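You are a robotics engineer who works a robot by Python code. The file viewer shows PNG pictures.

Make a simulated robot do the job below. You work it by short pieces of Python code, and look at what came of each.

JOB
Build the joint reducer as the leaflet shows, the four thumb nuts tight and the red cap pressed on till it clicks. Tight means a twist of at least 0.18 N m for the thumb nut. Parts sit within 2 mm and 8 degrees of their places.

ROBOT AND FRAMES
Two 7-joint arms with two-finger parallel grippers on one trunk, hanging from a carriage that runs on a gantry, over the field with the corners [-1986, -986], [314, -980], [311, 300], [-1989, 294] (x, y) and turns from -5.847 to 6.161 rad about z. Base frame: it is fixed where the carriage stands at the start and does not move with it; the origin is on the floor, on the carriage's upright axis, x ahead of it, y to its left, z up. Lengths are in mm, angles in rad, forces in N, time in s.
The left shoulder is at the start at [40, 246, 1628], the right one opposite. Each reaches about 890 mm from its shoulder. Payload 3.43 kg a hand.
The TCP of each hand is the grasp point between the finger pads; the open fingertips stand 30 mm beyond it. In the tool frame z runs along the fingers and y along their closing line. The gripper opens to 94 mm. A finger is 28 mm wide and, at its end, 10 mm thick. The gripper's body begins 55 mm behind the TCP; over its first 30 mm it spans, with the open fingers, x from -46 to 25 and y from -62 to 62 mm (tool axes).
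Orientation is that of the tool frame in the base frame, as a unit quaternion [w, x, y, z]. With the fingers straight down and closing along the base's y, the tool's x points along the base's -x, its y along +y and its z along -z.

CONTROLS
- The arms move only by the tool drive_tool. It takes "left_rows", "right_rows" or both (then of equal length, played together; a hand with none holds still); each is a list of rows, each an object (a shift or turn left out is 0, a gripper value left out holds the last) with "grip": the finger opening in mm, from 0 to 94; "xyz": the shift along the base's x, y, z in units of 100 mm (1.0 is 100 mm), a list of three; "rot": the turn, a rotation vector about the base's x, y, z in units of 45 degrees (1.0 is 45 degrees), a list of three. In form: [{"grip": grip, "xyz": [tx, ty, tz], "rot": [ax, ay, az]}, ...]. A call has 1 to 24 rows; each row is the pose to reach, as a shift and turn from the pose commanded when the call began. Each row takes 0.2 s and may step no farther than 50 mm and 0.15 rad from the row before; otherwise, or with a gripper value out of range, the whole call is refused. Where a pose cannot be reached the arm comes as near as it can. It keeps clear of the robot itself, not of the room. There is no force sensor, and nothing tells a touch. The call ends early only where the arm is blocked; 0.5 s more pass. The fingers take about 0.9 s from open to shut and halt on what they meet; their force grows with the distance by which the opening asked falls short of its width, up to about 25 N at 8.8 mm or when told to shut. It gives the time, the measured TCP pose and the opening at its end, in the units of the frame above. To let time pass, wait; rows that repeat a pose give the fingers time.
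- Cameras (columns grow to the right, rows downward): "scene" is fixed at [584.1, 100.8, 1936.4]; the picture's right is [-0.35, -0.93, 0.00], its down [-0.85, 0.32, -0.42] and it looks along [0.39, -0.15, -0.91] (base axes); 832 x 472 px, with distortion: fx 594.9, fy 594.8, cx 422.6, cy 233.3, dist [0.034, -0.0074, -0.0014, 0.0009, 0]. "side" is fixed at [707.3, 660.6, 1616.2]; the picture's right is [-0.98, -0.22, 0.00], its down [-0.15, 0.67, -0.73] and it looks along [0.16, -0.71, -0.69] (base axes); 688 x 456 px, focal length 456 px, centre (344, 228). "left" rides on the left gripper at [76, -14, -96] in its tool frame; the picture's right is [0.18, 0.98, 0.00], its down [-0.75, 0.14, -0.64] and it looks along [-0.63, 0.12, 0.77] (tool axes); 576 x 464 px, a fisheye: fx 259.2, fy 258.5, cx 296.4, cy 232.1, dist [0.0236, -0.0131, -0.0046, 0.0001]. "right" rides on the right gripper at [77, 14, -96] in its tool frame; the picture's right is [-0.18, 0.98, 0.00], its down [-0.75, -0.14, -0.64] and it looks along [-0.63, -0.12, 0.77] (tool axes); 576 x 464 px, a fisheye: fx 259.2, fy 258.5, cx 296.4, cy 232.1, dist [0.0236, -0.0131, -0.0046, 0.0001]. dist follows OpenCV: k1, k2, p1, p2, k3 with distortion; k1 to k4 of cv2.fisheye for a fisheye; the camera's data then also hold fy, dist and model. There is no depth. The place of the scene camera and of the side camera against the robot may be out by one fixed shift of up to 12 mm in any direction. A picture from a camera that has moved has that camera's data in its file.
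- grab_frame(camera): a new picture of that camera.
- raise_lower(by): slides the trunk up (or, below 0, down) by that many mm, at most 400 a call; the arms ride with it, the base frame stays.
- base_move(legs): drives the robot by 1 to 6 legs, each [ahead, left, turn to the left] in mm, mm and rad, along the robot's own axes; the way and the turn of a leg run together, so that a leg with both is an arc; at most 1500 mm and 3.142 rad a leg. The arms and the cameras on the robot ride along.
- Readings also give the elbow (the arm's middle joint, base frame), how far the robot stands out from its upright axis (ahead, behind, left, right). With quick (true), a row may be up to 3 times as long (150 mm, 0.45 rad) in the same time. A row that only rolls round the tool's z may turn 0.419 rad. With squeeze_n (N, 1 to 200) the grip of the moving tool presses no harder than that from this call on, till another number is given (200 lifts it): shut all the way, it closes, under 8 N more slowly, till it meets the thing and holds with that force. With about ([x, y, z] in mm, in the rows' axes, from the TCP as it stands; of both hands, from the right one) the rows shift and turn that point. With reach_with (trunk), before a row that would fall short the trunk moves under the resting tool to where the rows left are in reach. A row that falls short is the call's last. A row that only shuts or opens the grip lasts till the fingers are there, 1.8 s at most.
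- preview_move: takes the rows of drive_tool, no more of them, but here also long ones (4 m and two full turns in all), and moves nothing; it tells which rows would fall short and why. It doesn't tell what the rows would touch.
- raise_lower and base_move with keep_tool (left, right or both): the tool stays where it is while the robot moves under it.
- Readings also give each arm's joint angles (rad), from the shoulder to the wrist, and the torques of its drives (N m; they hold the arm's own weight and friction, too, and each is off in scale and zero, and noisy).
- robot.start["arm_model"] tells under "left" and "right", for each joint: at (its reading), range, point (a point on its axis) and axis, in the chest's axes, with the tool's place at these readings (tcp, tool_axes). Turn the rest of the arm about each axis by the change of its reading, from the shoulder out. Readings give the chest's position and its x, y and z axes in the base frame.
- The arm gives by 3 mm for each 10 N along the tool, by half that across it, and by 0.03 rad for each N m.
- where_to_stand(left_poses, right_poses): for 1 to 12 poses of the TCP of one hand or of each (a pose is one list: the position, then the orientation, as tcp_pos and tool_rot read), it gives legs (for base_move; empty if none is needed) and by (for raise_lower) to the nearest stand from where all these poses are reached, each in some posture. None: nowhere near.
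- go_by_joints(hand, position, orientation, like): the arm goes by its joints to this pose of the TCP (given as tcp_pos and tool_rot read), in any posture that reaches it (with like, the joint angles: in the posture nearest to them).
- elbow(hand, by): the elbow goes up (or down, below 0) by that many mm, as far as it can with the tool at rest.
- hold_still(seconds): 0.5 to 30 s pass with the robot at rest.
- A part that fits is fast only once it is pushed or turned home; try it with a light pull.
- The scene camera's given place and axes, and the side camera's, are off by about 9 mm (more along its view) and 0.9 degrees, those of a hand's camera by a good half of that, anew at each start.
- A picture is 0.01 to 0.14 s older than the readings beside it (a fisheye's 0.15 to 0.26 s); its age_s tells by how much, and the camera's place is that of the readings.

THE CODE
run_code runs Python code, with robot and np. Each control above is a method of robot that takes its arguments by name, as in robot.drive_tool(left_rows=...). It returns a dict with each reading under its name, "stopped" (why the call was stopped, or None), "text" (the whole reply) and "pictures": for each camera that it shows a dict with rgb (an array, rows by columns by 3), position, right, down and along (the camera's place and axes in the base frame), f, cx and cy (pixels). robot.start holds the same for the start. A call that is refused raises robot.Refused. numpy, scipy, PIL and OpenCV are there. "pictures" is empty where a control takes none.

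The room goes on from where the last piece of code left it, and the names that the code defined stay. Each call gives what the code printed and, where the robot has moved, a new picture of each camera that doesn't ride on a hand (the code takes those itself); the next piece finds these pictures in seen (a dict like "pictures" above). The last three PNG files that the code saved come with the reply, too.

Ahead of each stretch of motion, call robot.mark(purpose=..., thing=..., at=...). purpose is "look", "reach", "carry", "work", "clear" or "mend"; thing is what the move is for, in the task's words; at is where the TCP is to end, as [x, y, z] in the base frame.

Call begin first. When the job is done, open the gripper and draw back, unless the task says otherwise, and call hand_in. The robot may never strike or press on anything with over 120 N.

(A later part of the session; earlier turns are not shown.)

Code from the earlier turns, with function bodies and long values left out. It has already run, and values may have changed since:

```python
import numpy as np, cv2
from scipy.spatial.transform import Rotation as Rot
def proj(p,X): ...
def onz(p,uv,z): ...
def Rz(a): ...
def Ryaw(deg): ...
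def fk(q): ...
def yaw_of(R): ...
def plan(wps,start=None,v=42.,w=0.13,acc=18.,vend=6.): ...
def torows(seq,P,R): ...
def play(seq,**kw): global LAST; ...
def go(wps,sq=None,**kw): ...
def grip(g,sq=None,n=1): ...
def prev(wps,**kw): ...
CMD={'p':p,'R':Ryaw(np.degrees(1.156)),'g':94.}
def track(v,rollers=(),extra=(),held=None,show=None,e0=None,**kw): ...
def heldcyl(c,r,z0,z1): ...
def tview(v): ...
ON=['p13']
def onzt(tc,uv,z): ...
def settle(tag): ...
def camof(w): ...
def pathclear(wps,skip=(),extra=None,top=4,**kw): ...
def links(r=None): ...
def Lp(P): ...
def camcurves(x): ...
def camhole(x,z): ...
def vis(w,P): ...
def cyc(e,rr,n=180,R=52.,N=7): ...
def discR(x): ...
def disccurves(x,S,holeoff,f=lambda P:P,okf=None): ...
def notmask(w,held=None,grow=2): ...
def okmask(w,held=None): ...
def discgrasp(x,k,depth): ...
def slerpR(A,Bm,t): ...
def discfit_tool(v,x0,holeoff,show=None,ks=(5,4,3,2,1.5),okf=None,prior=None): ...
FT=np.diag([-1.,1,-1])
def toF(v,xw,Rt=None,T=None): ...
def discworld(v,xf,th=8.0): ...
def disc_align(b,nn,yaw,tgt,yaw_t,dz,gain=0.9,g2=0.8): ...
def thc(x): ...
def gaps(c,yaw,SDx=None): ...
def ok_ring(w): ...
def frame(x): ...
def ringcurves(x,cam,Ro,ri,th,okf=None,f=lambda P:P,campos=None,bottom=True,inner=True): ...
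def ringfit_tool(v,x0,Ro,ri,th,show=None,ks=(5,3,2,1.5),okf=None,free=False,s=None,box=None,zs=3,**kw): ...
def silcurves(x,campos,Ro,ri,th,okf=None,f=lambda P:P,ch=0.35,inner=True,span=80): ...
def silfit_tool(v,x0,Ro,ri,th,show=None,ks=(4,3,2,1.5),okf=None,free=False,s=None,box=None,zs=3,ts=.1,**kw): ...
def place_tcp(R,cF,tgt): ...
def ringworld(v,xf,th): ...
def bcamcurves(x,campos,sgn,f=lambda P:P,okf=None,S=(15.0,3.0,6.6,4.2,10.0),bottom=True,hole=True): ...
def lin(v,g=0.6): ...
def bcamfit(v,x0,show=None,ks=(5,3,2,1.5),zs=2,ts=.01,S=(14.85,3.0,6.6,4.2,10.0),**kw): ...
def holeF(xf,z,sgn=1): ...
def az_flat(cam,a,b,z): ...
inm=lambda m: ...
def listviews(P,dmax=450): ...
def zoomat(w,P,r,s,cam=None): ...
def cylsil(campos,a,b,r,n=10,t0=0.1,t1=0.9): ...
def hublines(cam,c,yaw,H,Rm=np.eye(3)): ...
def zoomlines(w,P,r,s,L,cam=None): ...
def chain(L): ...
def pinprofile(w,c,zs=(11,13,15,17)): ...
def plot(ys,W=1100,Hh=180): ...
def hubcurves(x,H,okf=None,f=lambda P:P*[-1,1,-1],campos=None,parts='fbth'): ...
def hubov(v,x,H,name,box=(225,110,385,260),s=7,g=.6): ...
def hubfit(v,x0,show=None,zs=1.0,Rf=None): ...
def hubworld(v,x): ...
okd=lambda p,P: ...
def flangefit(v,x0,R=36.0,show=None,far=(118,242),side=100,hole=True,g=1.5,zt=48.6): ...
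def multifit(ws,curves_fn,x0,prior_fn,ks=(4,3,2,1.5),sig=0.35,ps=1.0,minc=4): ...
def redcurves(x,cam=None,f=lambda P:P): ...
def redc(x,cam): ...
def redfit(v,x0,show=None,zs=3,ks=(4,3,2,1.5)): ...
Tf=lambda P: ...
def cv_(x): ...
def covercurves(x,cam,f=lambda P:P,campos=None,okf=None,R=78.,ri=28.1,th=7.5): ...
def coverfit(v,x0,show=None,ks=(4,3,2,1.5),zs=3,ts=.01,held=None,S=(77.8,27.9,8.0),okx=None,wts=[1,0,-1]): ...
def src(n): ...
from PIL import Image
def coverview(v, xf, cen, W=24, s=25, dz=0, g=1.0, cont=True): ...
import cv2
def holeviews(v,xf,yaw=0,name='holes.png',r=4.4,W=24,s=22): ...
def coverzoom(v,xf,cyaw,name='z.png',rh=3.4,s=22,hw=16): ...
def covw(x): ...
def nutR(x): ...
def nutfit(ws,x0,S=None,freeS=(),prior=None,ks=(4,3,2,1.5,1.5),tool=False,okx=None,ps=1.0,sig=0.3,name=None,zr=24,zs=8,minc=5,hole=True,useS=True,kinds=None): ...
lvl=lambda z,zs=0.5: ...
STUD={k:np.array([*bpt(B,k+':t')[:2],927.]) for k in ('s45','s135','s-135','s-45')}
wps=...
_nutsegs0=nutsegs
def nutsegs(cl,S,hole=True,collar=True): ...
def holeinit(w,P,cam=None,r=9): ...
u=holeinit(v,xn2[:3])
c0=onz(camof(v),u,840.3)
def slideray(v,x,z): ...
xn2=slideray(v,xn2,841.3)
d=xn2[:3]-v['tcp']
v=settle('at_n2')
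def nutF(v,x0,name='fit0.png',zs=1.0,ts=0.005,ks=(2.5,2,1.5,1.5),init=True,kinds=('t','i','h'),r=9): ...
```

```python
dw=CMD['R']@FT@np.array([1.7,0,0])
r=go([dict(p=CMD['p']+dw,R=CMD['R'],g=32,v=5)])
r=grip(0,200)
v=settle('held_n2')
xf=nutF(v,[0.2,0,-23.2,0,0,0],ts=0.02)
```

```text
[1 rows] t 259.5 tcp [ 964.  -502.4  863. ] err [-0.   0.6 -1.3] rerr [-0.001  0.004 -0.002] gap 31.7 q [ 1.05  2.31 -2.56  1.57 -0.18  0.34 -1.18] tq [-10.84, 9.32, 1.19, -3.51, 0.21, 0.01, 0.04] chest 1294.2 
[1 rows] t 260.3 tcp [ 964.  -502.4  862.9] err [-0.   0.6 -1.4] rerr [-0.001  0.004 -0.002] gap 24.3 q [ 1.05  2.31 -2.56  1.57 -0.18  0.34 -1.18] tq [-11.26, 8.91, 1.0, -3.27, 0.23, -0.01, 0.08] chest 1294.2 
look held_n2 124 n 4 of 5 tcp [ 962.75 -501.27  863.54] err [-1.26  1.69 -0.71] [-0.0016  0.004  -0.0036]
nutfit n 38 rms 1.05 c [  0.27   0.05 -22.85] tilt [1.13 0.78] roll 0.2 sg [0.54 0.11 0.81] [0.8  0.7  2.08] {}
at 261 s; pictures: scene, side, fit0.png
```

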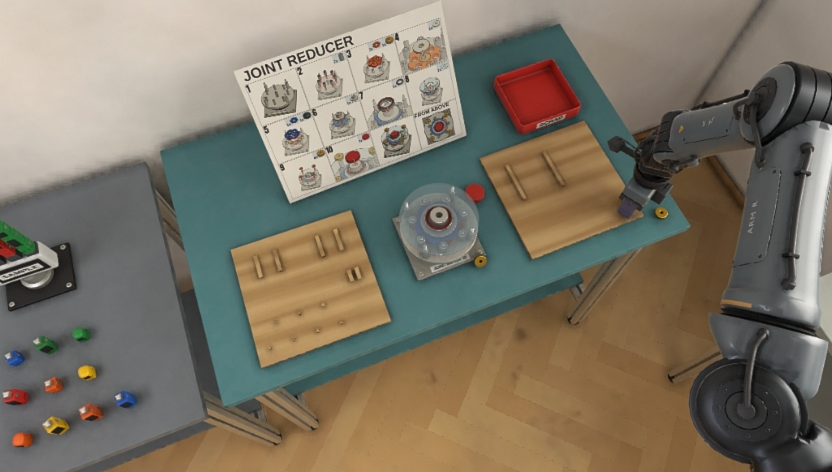

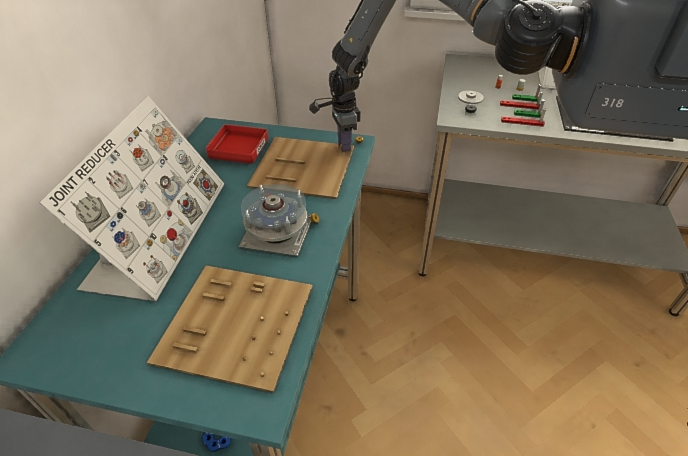

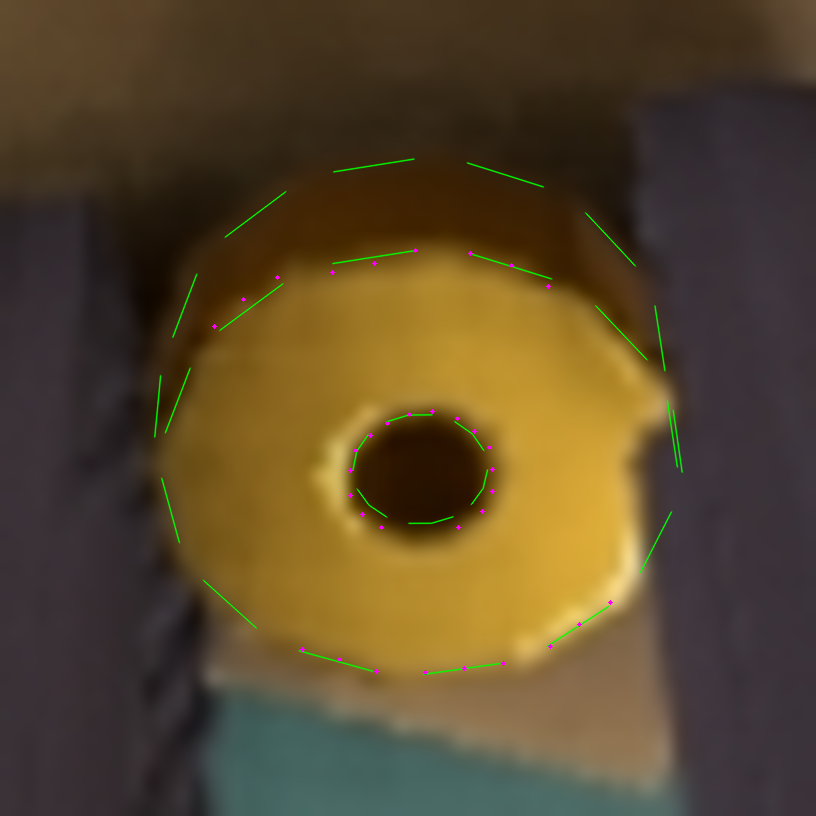

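```python
xf=np.array([0.35,0.05,-23.0,0,0,0])
def nut_tcp(stud,R,zbot,xf): return place_tcp(R,xf[:3]-nutR(xf)[:,2]*14,[*STUD[stud][:2],zbot])
p0=CMD['p'].copy(); Y0=325
tg=nut_tcp('s45',Ryaw(Y0),933,xf); print(tg)
wps=[dict(p=p0+[0,0,35],R=Ryaw(214),r=25,v=25),dict(p=[1020,-300,990],R=Ryaw(262),r=70),dict(p=tg+[-6,-18,20],R=Ryaw(Y0-3),r=18),dict(p=tg,R=Ryaw(Y0),v=14)]
prev(wps,w=0.148); print(pathclear(wps))
def pvlong(poses):
    rows=[]
    for P,R in poses:
        rows.append(dict(xyz=list((np.array(P)-CMD['p'])/100),rot=list(Rot.from_matrix(R@CMD['R'].T).as_rotvec()/(np.pi/4))))
    r=robot.preview_move(right_rows=rows); print(r['text'][:900]); return r
base_=[(w_['p'],w_['R']) for w_ in wps]
r=pvlong(base_+[(tg,Ryaw(a)) for a in (335,345,355,365)])
r=pvlong(base_+[(tg,Ryaw(a)) for a in (250,180,100,40,30,20,10,0,-10)])
```

```text
[1101.14801437  -58.85788691  970.        ]
18 rows: every row is in reach
[(12.4, 0, 'finger', 'boardR'), (13.0, 18, 'finger', 's45stud'), (20.1, 0, 'finger', 'table'), (26.0, 18, 'finger', 'cover')]
every row is in reach
every row is in reach
at 261 s; pictures: scene, side
```

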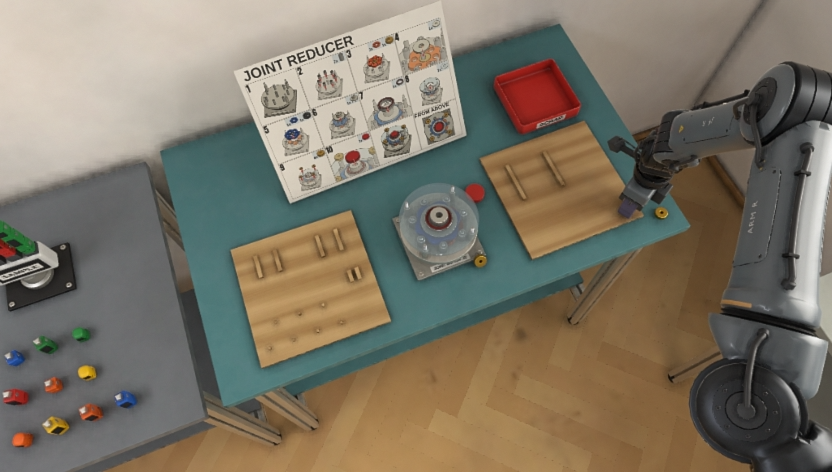

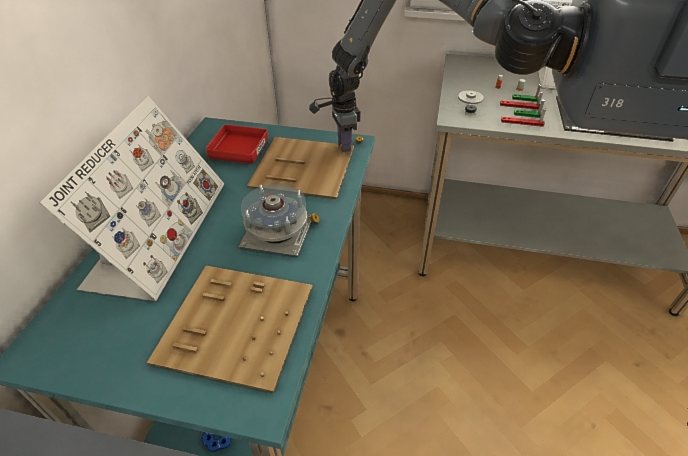

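```python
robot.mark(purpose='carry',thing='thumb nut',at=[float(a) for a in tg])
r=go(wps,w=0.148)
v=settle('hov_s45')
NUTPTS=heldcyl([0,0],14,22,38) if False else None
cam=track(v,rollers=ON,held=heldcyl(np.array([0,0]),14,22,38),show='trk.png')
xf1=nutF(v,xf,ts=0.02,init=False)
Image.fromarray(v['rgb']).resize((1152,928),Image.LANCZOS).save('cur.png')
```

```text
[18 rows] t 264.9 tcp [1098.7  -58.1  970.6] err [-2.4  0.8  0.6] rerr [ 0.001 -0.003  0.003] gap 24.3 q [-0.37  2.01 -0.81  1.28 -0.42  0.68 -2.48] tq [7.06, 21.61, 2.12, -6.09, 0.29, -0.02, 0.13] chest 1295.2 
look hov_s45 125 n 4 of 5 tcp [1099.17  -58.13  971.39] err [-1.98  0.73  1.39] [ 0.0019 -0.0035 -0.0005]
track hov_s45 e [-0.37  1.29  0.6 ] [0.0005 0.0008 0.0012] n 184 med 0.19 tool [1098.79  -56.84  971.98]
nutfit n 39 rms 1.05 c [ -0.99   0.03 -21.34] tilt [ 0.35 -1.7 ] roll 2.2 sg [0.5  0.1  0.77] [0.81 0.74 1.95] {}
at 265 s; pictures: scene, side, trk.png, fit0.png, cur.png
```

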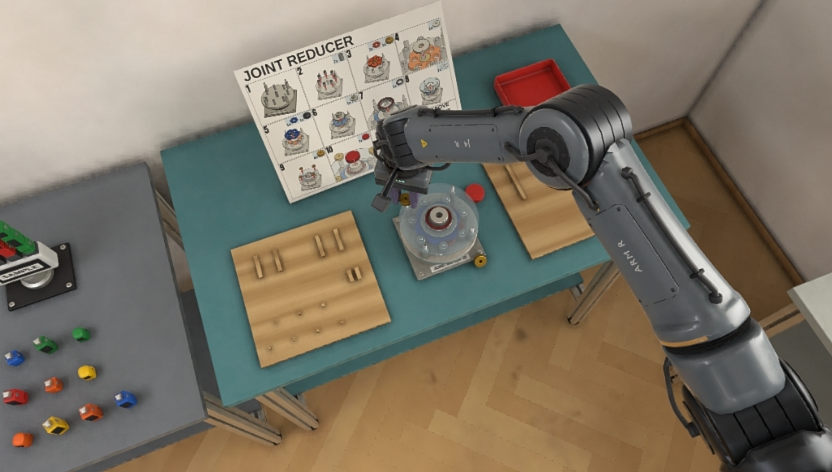

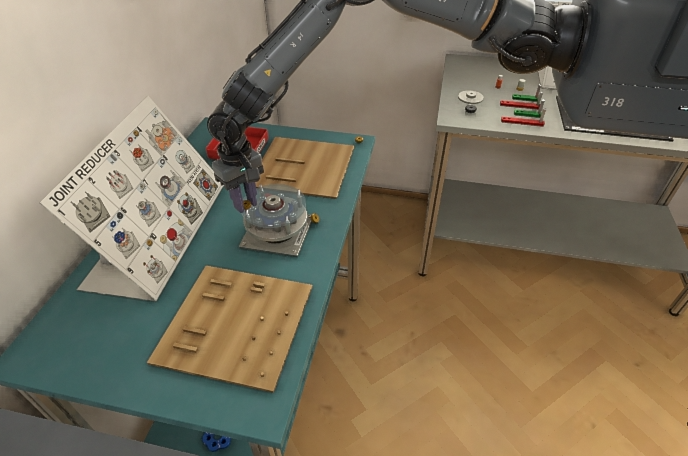

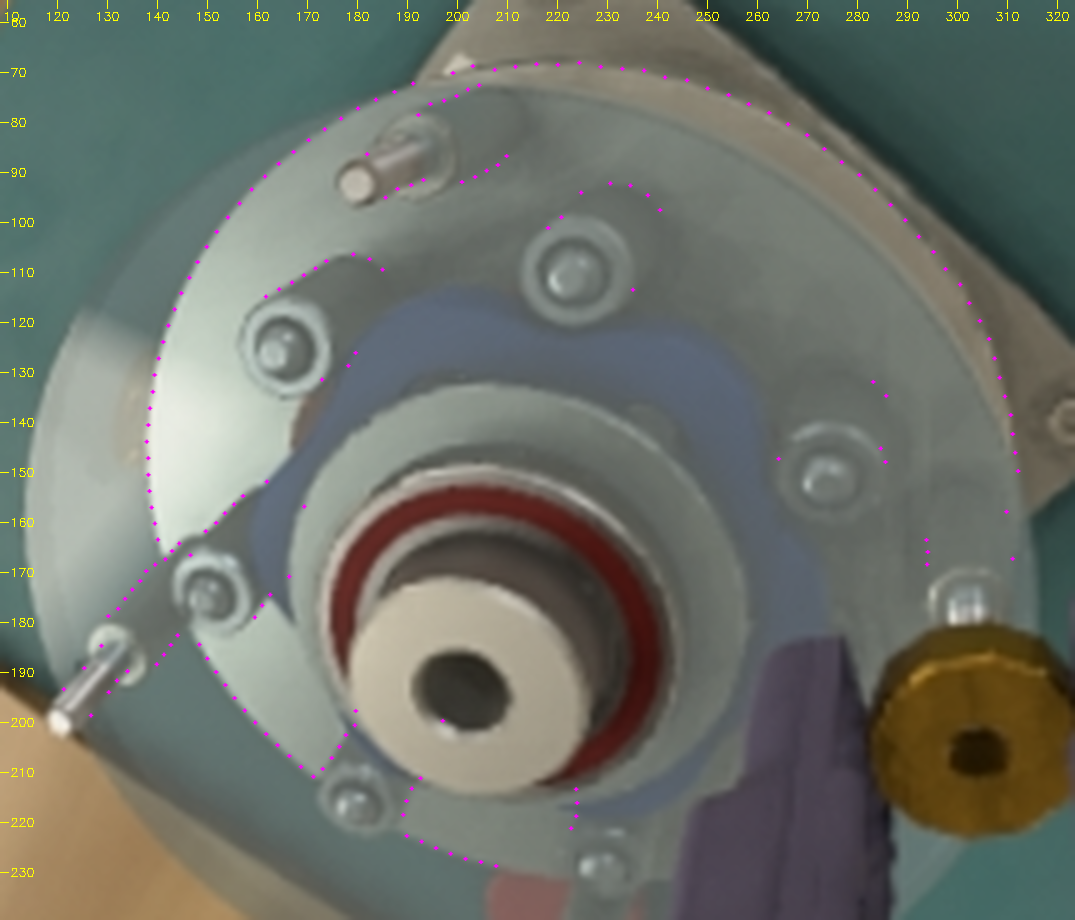

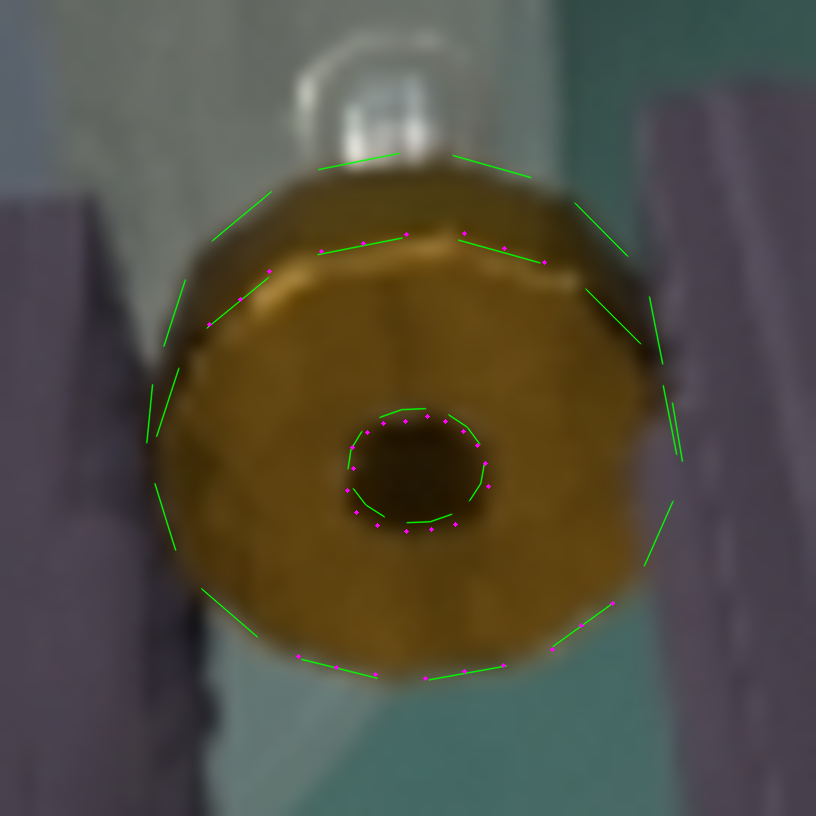

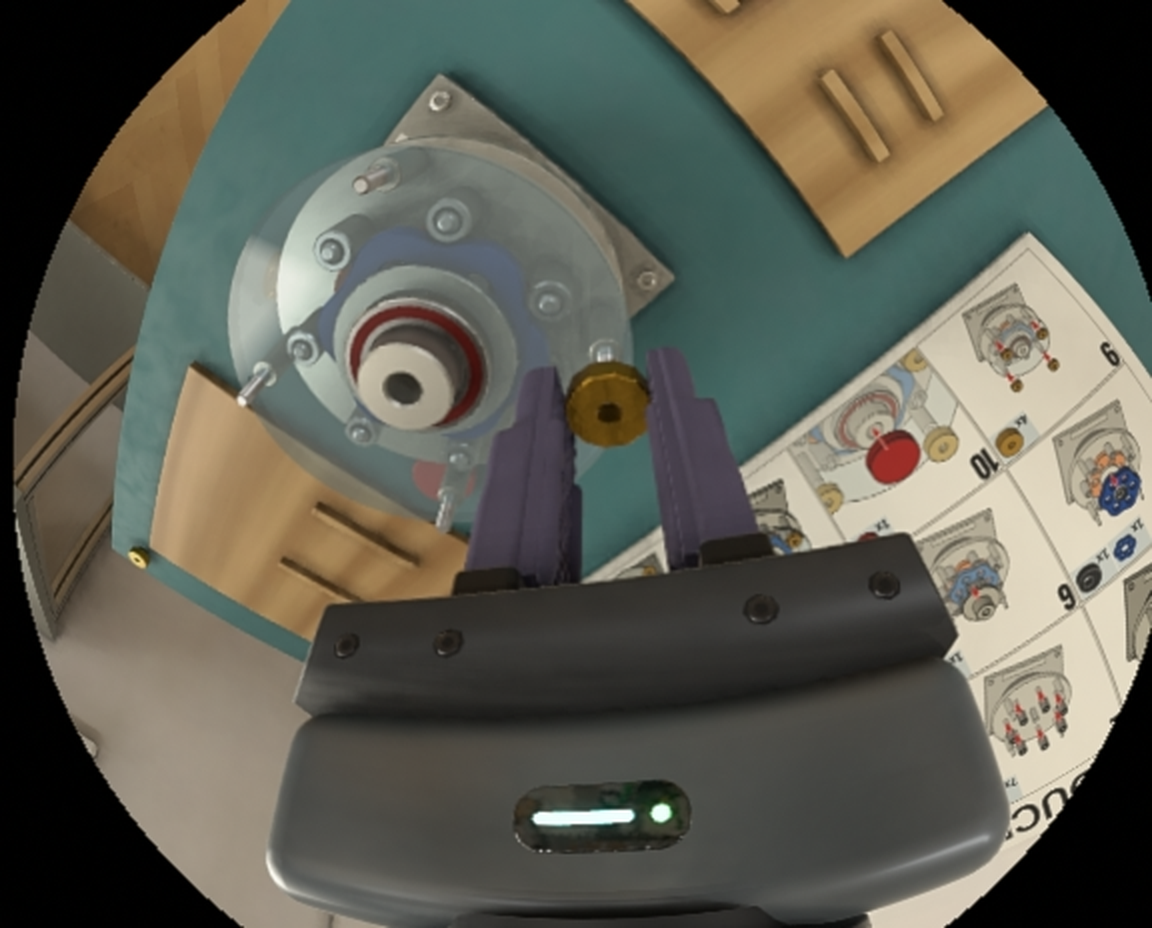

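```python
xf1=nutF(v,xf,ts=0.003,init=False,kinds=('t','b','v'),zs=2)
def nutstate(v,xf,stud):
    RFw=v['TR']@FT; ax=RFw@nutR(xf)[:,2]; top=v['T']+RFw@xf[:3]; bot=top-14*ax
    print('nut bottom-stud',(bot-[*STUD[stud][:2],0]).round(2),'top z',top[2].round(2),'tilt',np.degrees(ax[:2]).round(2),'tool-cmd',(v['T']-CMD['p']).round(2),'yaw',round(yaw_of(v['TR'])%360,1))
    return bot,ax
bot,ax=nutstate(v,xf1,'s45'); bot,ax=nutstate(v,xf,'s45')
```

```text
nutfit n 24 rms 0.4 c [  0.71  -0.1  -23.33] tilt [0.01 0.01] roll -0.8 sg [0.27 0.1  0.42] [0.17 0.17 1.69] {}
nut bottom-stud [ -2.04   1.79 934.65] top z 948.65 tilt [-0.15 -0.16] tool-cmd [-2.35  2.02  1.98] yaw 325.0
nut bottom-stud [ -2.25   2.11 934.98] top z 948.98 tilt [-0.15 -0.14] tool-cmd [-2.35  2.02  1.98] yaw 325.0
at 265 s; pictures: fit0.png
```

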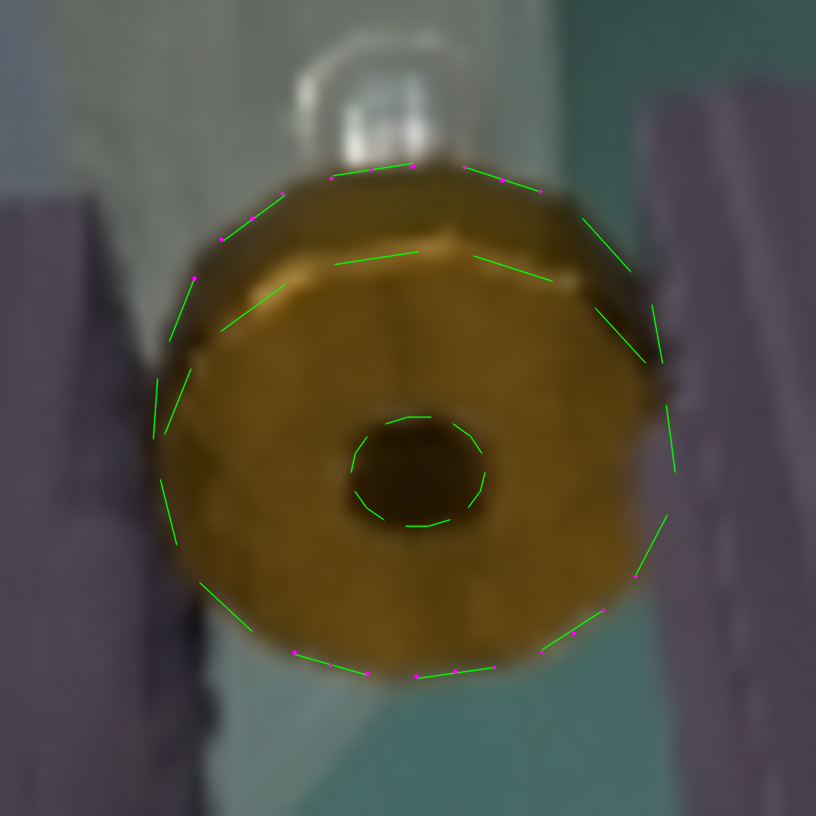

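```python
xf=np.array([0.6,-0.05,-23.2,0,0,0]); HN=heldcyl(np.array([0,0]),14,22,38)
bot,ax=nutstate(v,xf,'s45')
d=STUD['s45']-bot
r=go([dict(p=CMD['p']+[d[0],d[1],-6.0],R=CMD['R'],v=5)])
v=settle('low_s45'); cam=track(v,rollers=ON,held=HN); bot,ax=nutstate(v,xf,'s45')
```

```text
nut bottom-stud [ -2.11   1.89 934.78] top z 948.78 tilt [-0.15 -0.14] tool-cmd [-2.35  2.02  1.98] yaw 325.0
[2 rows] t 266.1 tcp [1100.7  -59.9  964.8] err [-2.6  0.8  0.8] rerr [ 0.004 -0.001  0.002] gap 24.3 q [-0.39  2.   -0.8   1.26 -0.41  0.68 -2.49] tq [7.04, 22.08, 1.89, -6.21, 0.3, -0.04, 0.11] chest 1295.2 
look low_s45 126 n 4 of 5 tcp [1102.06  -58.25  964.43] err [-1.2   2.5   0.43] [ 0.0022 -0.0029  0.0005]
track low_s45 e [-0.03 -0.25  0.91] [-0.0001  0.0006 -0.0004] n 185 med 0.19 tool [1102.02  -58.5   965.35]
nut bottom-stud [  1.11   0.21 928.15] top z 942.15 tilt [-0.13 -0.12] tool-cmd [-1.23  2.24  1.35] yaw 325.0
at 267 s; pictures: scene, side
```

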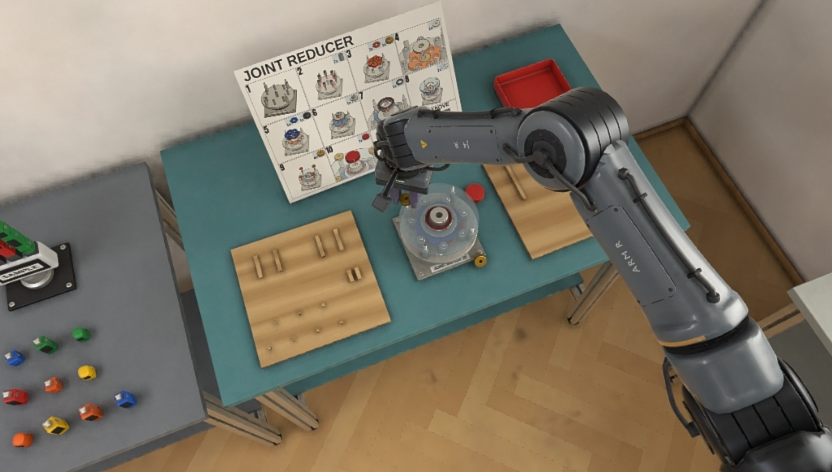

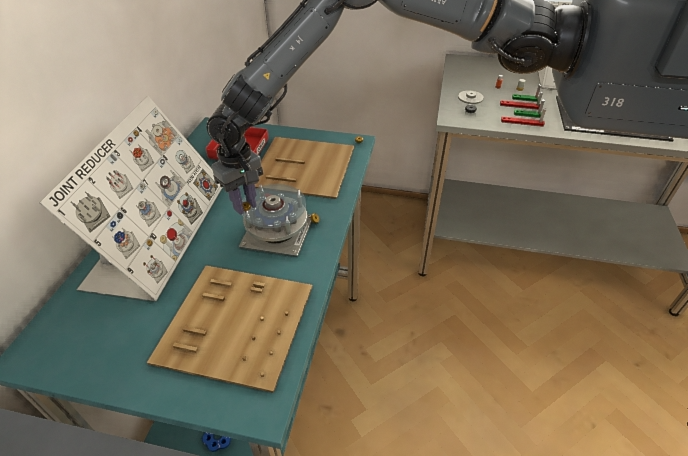

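```python
r=go([dict(p=CMD['p']+[-0.9,-0.2,-1.0],R=CMD['R'],v=2,r=0.5),dict(p=CMD['p']+[-0.9,-0.2,-5.5],R=CMD['R'],v=3)])
v=settle('in_s45'); cam=track(v,rollers=ON,held=HN); xf1=nutF(v,xf,ts=0.003,init=False,kinds=('t','b','v'),zs=2); bot,ax=nutstate(v,xf,'s45')
```

```text
[3 rows] t 267.6 tcp [1100.4  -59.5  959.2] err [-2.   1.4  0.7] rerr [ 0.004 -0.001  0.002] gap 24.3 q [-0.38  1.97 -0.78  1.25 -0.45  0.66 -2.52] tq [6.12, 22.78, 2.56, -5.89, 0.16, -0.01, 0.08] chest 1295.4 
look in_s45 127 n 4 of 5 tcp [1100.14  -59.25  958.93] err [-2.21  1.7   0.43] [ 0.0016 -0.0022 -0.0003]
track in_s45 e [1.29 0.32 0.98] [0.0002 0.0005 0.0008] n 188 med 0.24 tool [1101.44  -58.93  959.91]
nutfit n 24 rms 0.41 c [  0.77   0.02 -23.4 ] tilt [0.01 0.  ] roll -1.6 sg [0.27 0.1  0.42] [0.17 0.17 1.67] {}
nut bottom-stud [  0.5   -0.23 922.71] top z 936.71 tilt [-0.1 -0.1] tool-cmd [-0.91  2.02  1.41] yaw 325.0
at 268 s; pictures: scene, side, fit0.png
```

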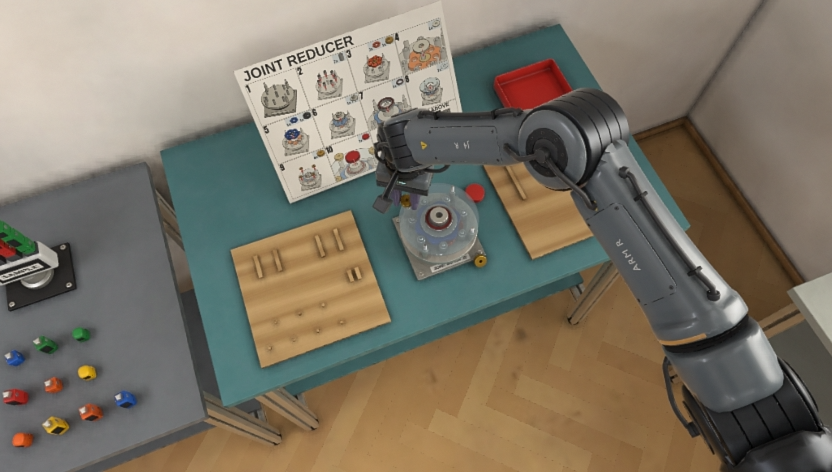

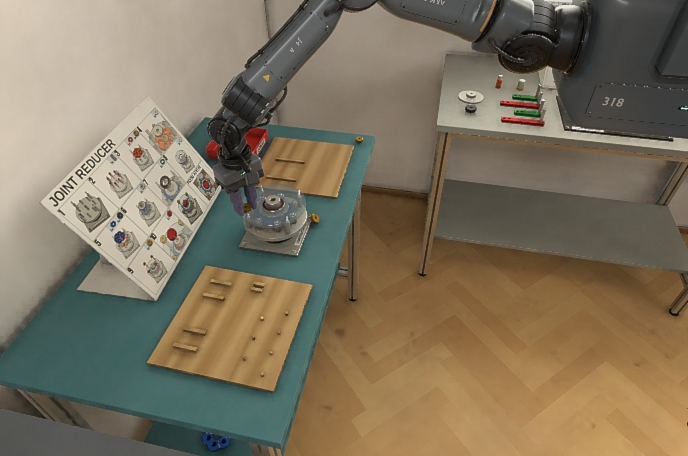

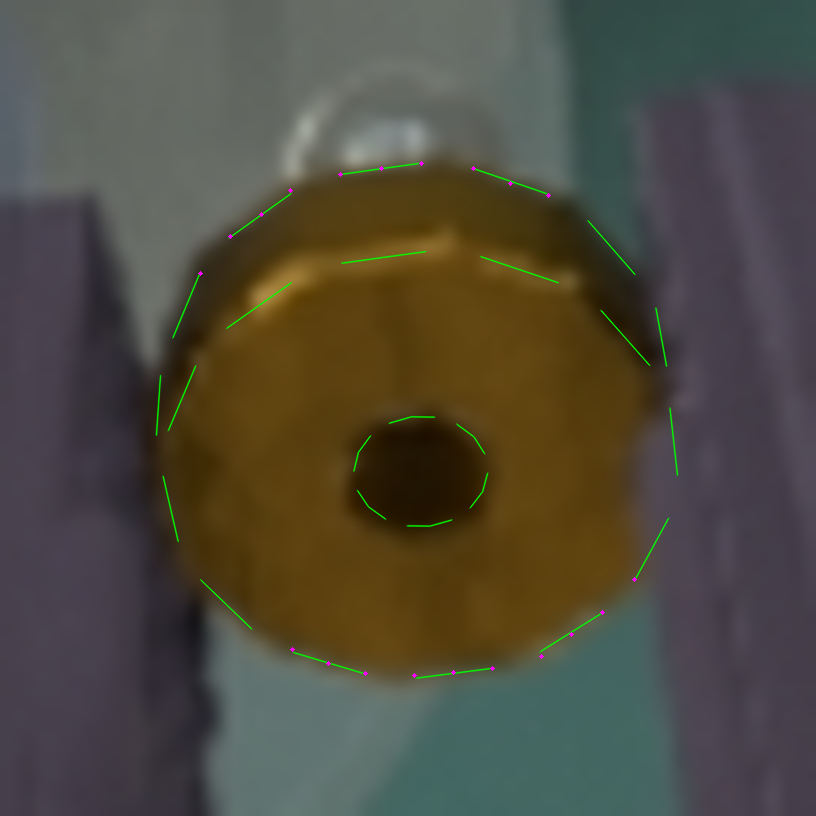

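```python
r=go([dict(p=CMD['p']+[-0.3,0.1,-5.0],R=CMD['R'],v=3)])
v=settle('in2_s45'); cam=track(v,rollers=ON,held=HN); xf1=nutF(v,xf,ts=0.003,init=False,kinds=('t','b','v'),zs=2); bot,ax=nutstate(v,xf,'s45')
```

```text
[2 rows] t 268.7 tcp [1099.9  -59.6  955.7] err [-2.2  1.2  2.2] rerr [ 0.006 -0.002  0.002] gap 24.3 q [-0.38  1.96 -0.78  1.25 -0.45  0.65 -2.52] tq [5.07, 20.34, 1.26, -5.4, -0.16, 0.0, 0.12] chest 1295.4 
look in2_s45 128 n 4 of 5 tcp [1100.98  -58.67  954.79] err [-1.07  2.18  1.29] [ 0.0065 -0.0045  0.0018]
track in2_s45 e [ 0.03 -0.03  1.5 ] [-0.0006  0.0013 -0.0005] n 189 med 0.21 tool [1101.01  -58.7   956.29]
nutfit n 23 rms 0.28 c [  0.57  -0.08 -23.46] tilt [-0.  0.] roll -1.5 sg [0.27 0.12 0.42] [0.17 0.17 1.71] {}
nut bottom-stud [  0.12   0.15 919.09] top z 933.09 tilt [-0.18 -0.33] tool-cmd [-1.05  2.14  2.79] yaw 325.1
at 269 s; pictures: scene, side, fit0.png
```

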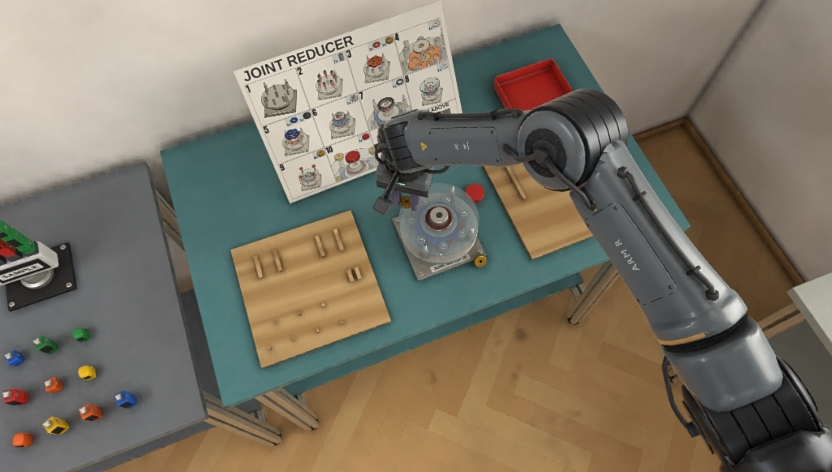

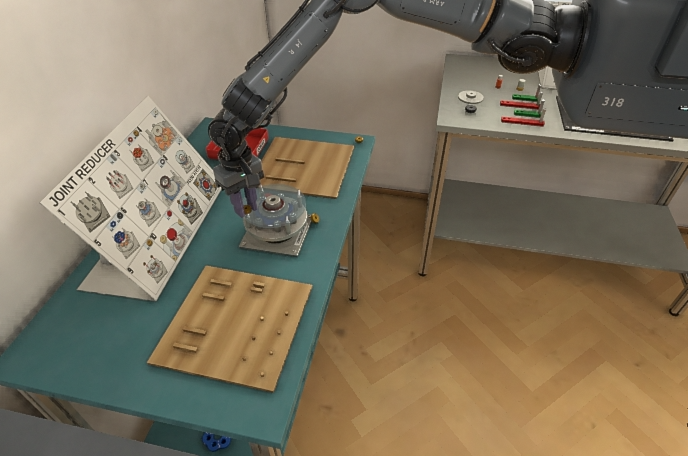

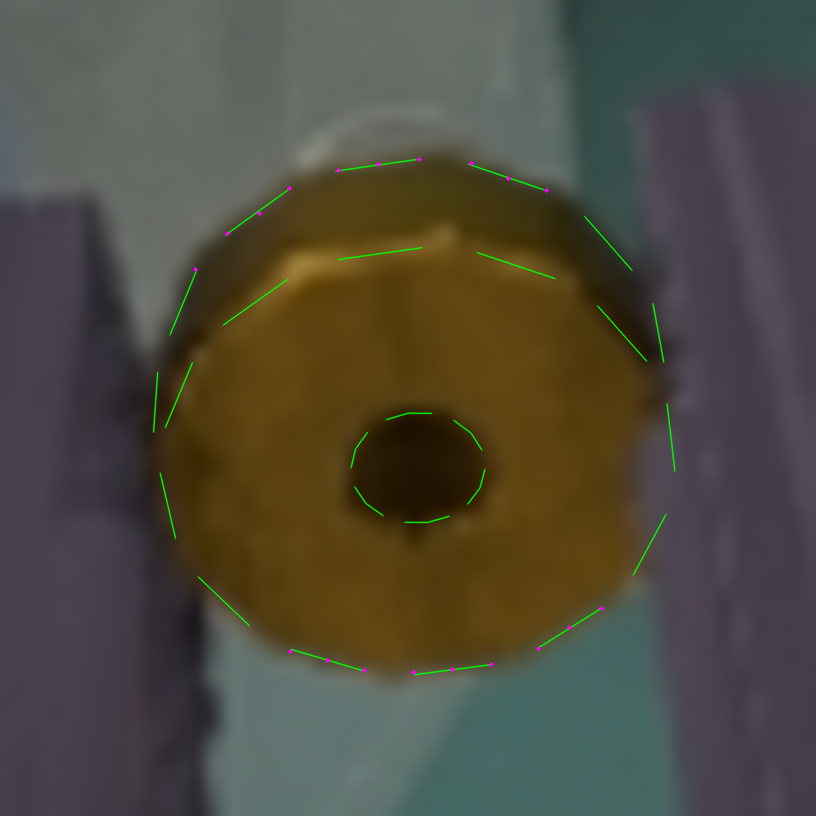

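```python
sq_=plan([dict(p=CMD['p']+[0,0,5],R=CMD['R'])]); print(type(sq_),len(sq_),[type(a) for a in sq_[0]])
def rollseq(deg,step=0.36,g=None):
    a=np.radians(deg); n=max(2,int(np.ceil(abs(a)/step))+1)
    w=np.ones(n); w[0]=w[-1]=0.5; cs=np.cumsum(w)/w.sum()*a
    return [(CMD['p'].copy(),Rz(c)@CMD['R'],CMD['g'] if g is None else g) for c in cs]
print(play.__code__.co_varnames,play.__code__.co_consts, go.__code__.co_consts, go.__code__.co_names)
```

```text
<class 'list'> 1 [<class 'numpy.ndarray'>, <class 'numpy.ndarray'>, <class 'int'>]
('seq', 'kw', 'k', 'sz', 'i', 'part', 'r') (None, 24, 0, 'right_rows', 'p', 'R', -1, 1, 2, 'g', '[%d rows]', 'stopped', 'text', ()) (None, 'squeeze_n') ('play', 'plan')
at 269 s; pictures: none, as the robot has not moved
```

```python
robot.mark(purpose='work',thing='thumb nut',at=[float(a) for a in CMD['p']])
r=play(rollseq(-150),squeeze_n=18)
v=settle('t1_s45'); cam=track(v,rollers=ON,held=HN,show='trk.png'); xf1=nutF(v,xf,ts=0.003,init=False,kinds=('t','b','v'),zs=2); bot,ax=nutstate(v,xf,'s45')
```

```text
[9 rows] t 271.4 tcp [1099.5  -59.4  955.2] err [-2.6  1.4  1.7] rerr [ 0.002 -0.002 -0.001] gap 24.7 q [ 0.19  1.73 -0.83  1.11 -1.05  0.42 -0.34] tq [3.71, 23.03, 3.51, -3.92, -0.68, -0.54, 0.12] chest 1295.5 
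look t1_s45 129 n 4 of 5 tcp [1101.03  -58.53  955.18] err [-1.02  2.31  1.68] [ 0.0033  0.0002 -0.0019]
track t1_s45 e [ 0.93 -0.33  0.35] [-0.0022  0.0005 -0.0004] n 181 med 0.26 tool [1101.96  -58.87  955.54]
nutfit n 21 rms 0.38 c [  0.64  -0.03 -23.48] tilt [-0. -0.] roll -2.1 sg [0.31 0.13 0.47] [0.17 0.17 1.94] {}
nut bottom-stud [ -0.12   0.3  918.34] top z 932.34 tilt [ 0.04 -0.07] tool-cmd [-0.09  1.98  2.04] yaw 174.9
at 272 s; pictures: scene, side, trk.png, fit0.png
```

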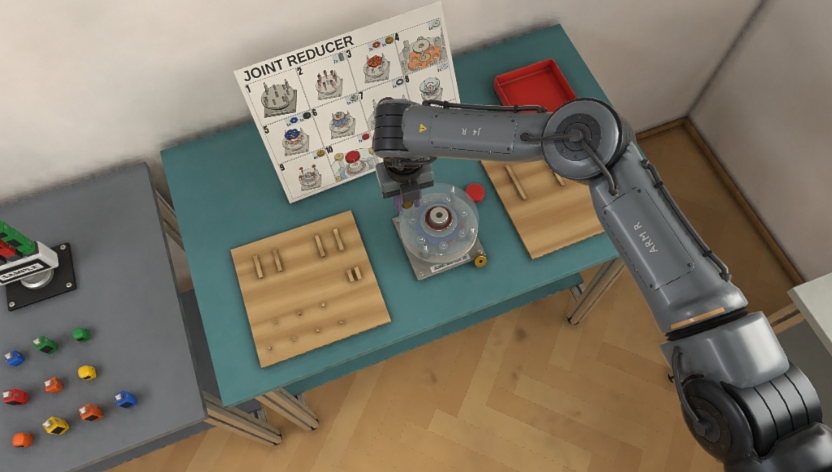

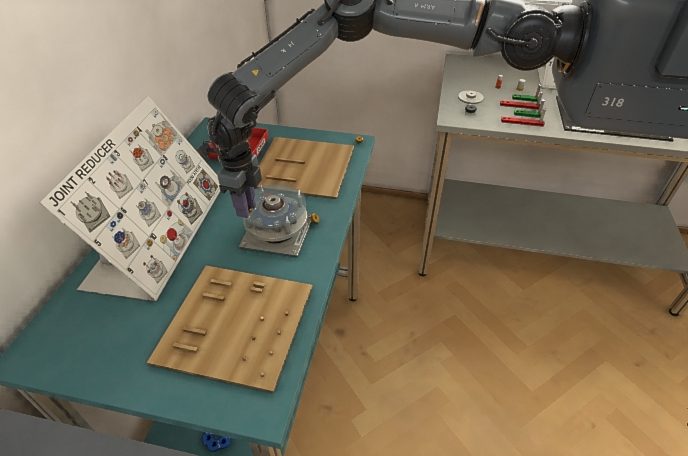

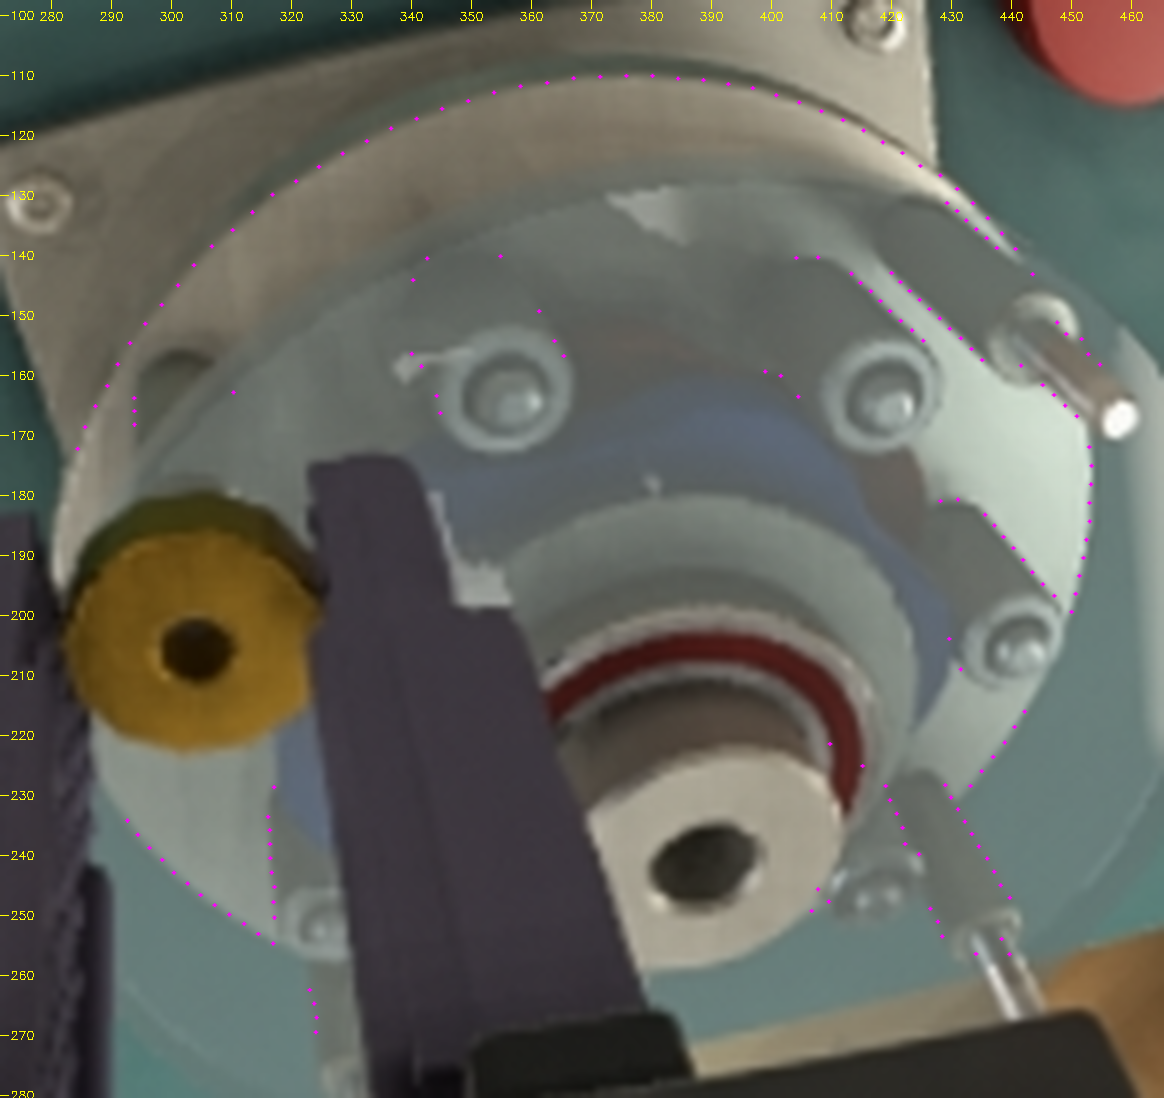

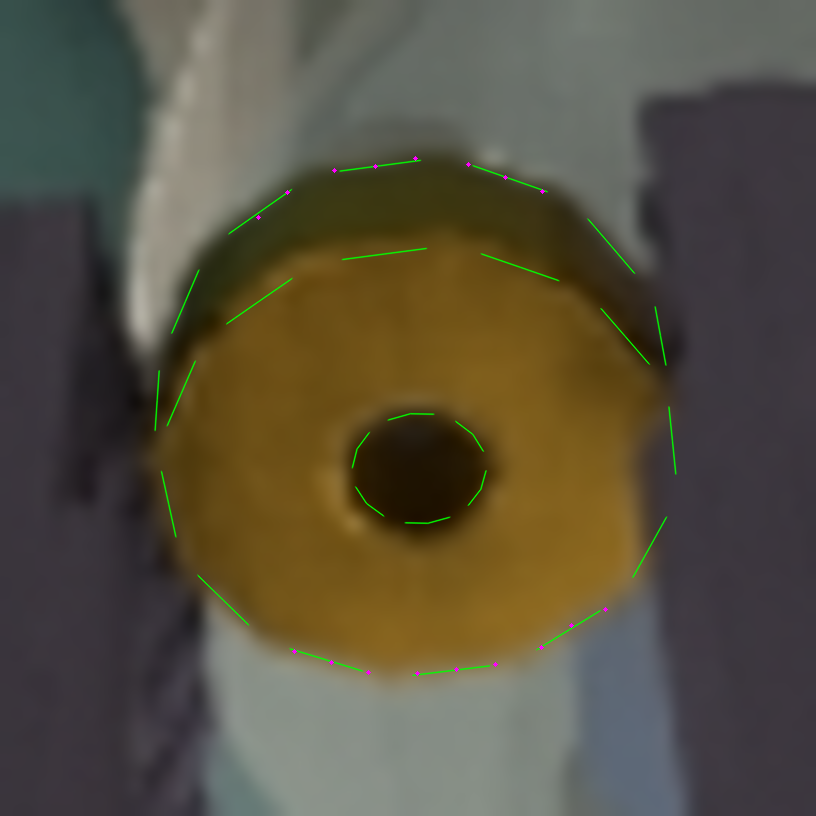

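```python
def rollseq(deg,step=0.38,g=None,d0=(0,0,0),d1=(0,0,0)):
    a=np.radians(deg); s=np.sign(a); rem=abs(a)-0.28; n=max(1,int(np.ceil(rem/step)))
    cs=np.cumsum([0.14]+[rem/n]*n+[0.14])*s
    out=[(CMD['p']+d0,Rz(c)@CMD['R'],CMD['g'] if g is None else g) for c in cs]
    out[-1]=(out[-1][0]+d1,out[-1][1],out[-1][2]); return out
def pvseq(seq):
    r=robot.preview_move(right_rows=torows(seq,CMD['p'],CMD['R'])); print(len(seq),r['text'][:600])
s_=rollseq(-185,d0=(0,0,-0.8)); pvseq(s_)
```

```text
10 every row is in reach
at 272 s; pictures: scene, side
```

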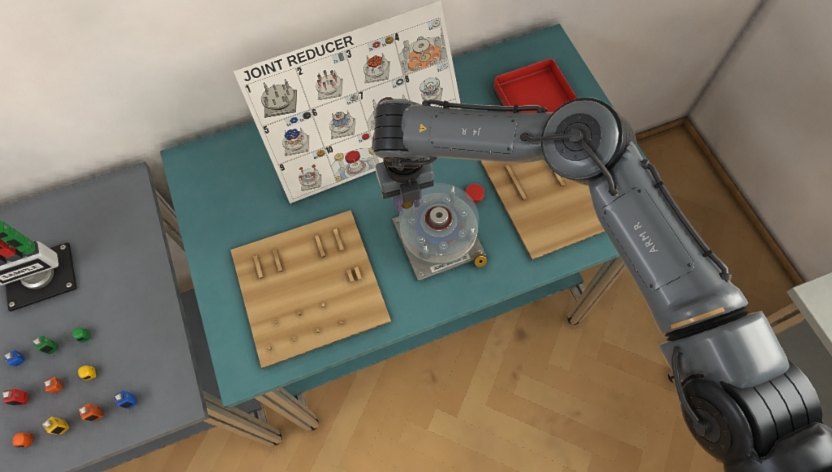

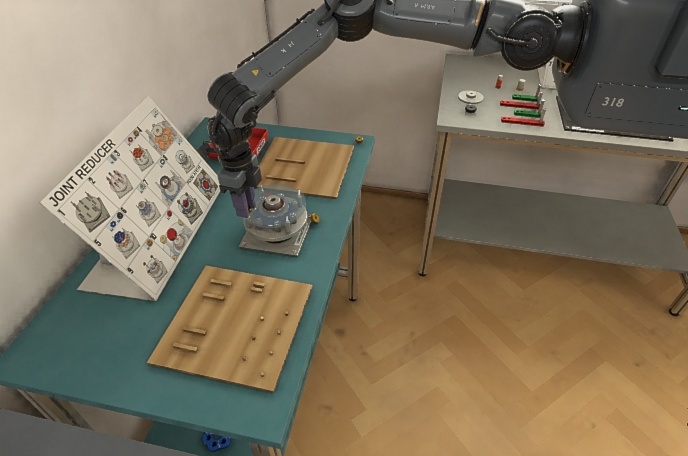

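```python
r=play(rollseq(-180,d0=(0,0,-0.8)))
v=settle('t2_s45'); cam=track(v,rollers=ON,held=HN,show='trk.png'); xf1=nutF(v,xf,ts=0.003,init=False,kinds=('t','b','v'),zs=2); bot,ax=nutstate(v,xf,'s45')
```

```text
[10 rows] t 274.4 tcp [1101.2  -59.2  954. ] err [-0.9  1.6  1.3] rerr [0.004 0.002 0.001] gap 24.7 q [ 0.59  1.68 -1.08  1.04 -1.18  0.32  2.69] tq [3.55, 19.67, 4.75, -3.56, -0.2, -0.47, 0.07] chest 1295.5 
look t2_s45 130 n 4 of 5 tcp [1101.36  -59.44  954.18] err [-0.69  1.4   1.48] [ 0.0061  0.0012 -0.0003]
track t2_s45 e [-0.42  0.63  0.87] [-0.0003  0.0003  0.0014] n 164 med 0.18 tool [1100.95  -58.81  955.05]
nutfit n 23 rms 0.45 c [  0.2   -0.15 -22.55] tilt [ 0. -0.] roll 1.1 sg [0.28 0.11 0.43] [0.17 0.17 1.76] {}
nut bottom-stud [  0.02   0.32 917.85] top z 931.85 tilt [ 0.09 -0.33] tool-cmd [-1.11  2.03  2.35] yaw 355.1
at 275 s; pictures: scene, side, trk.png, fit0.png
```

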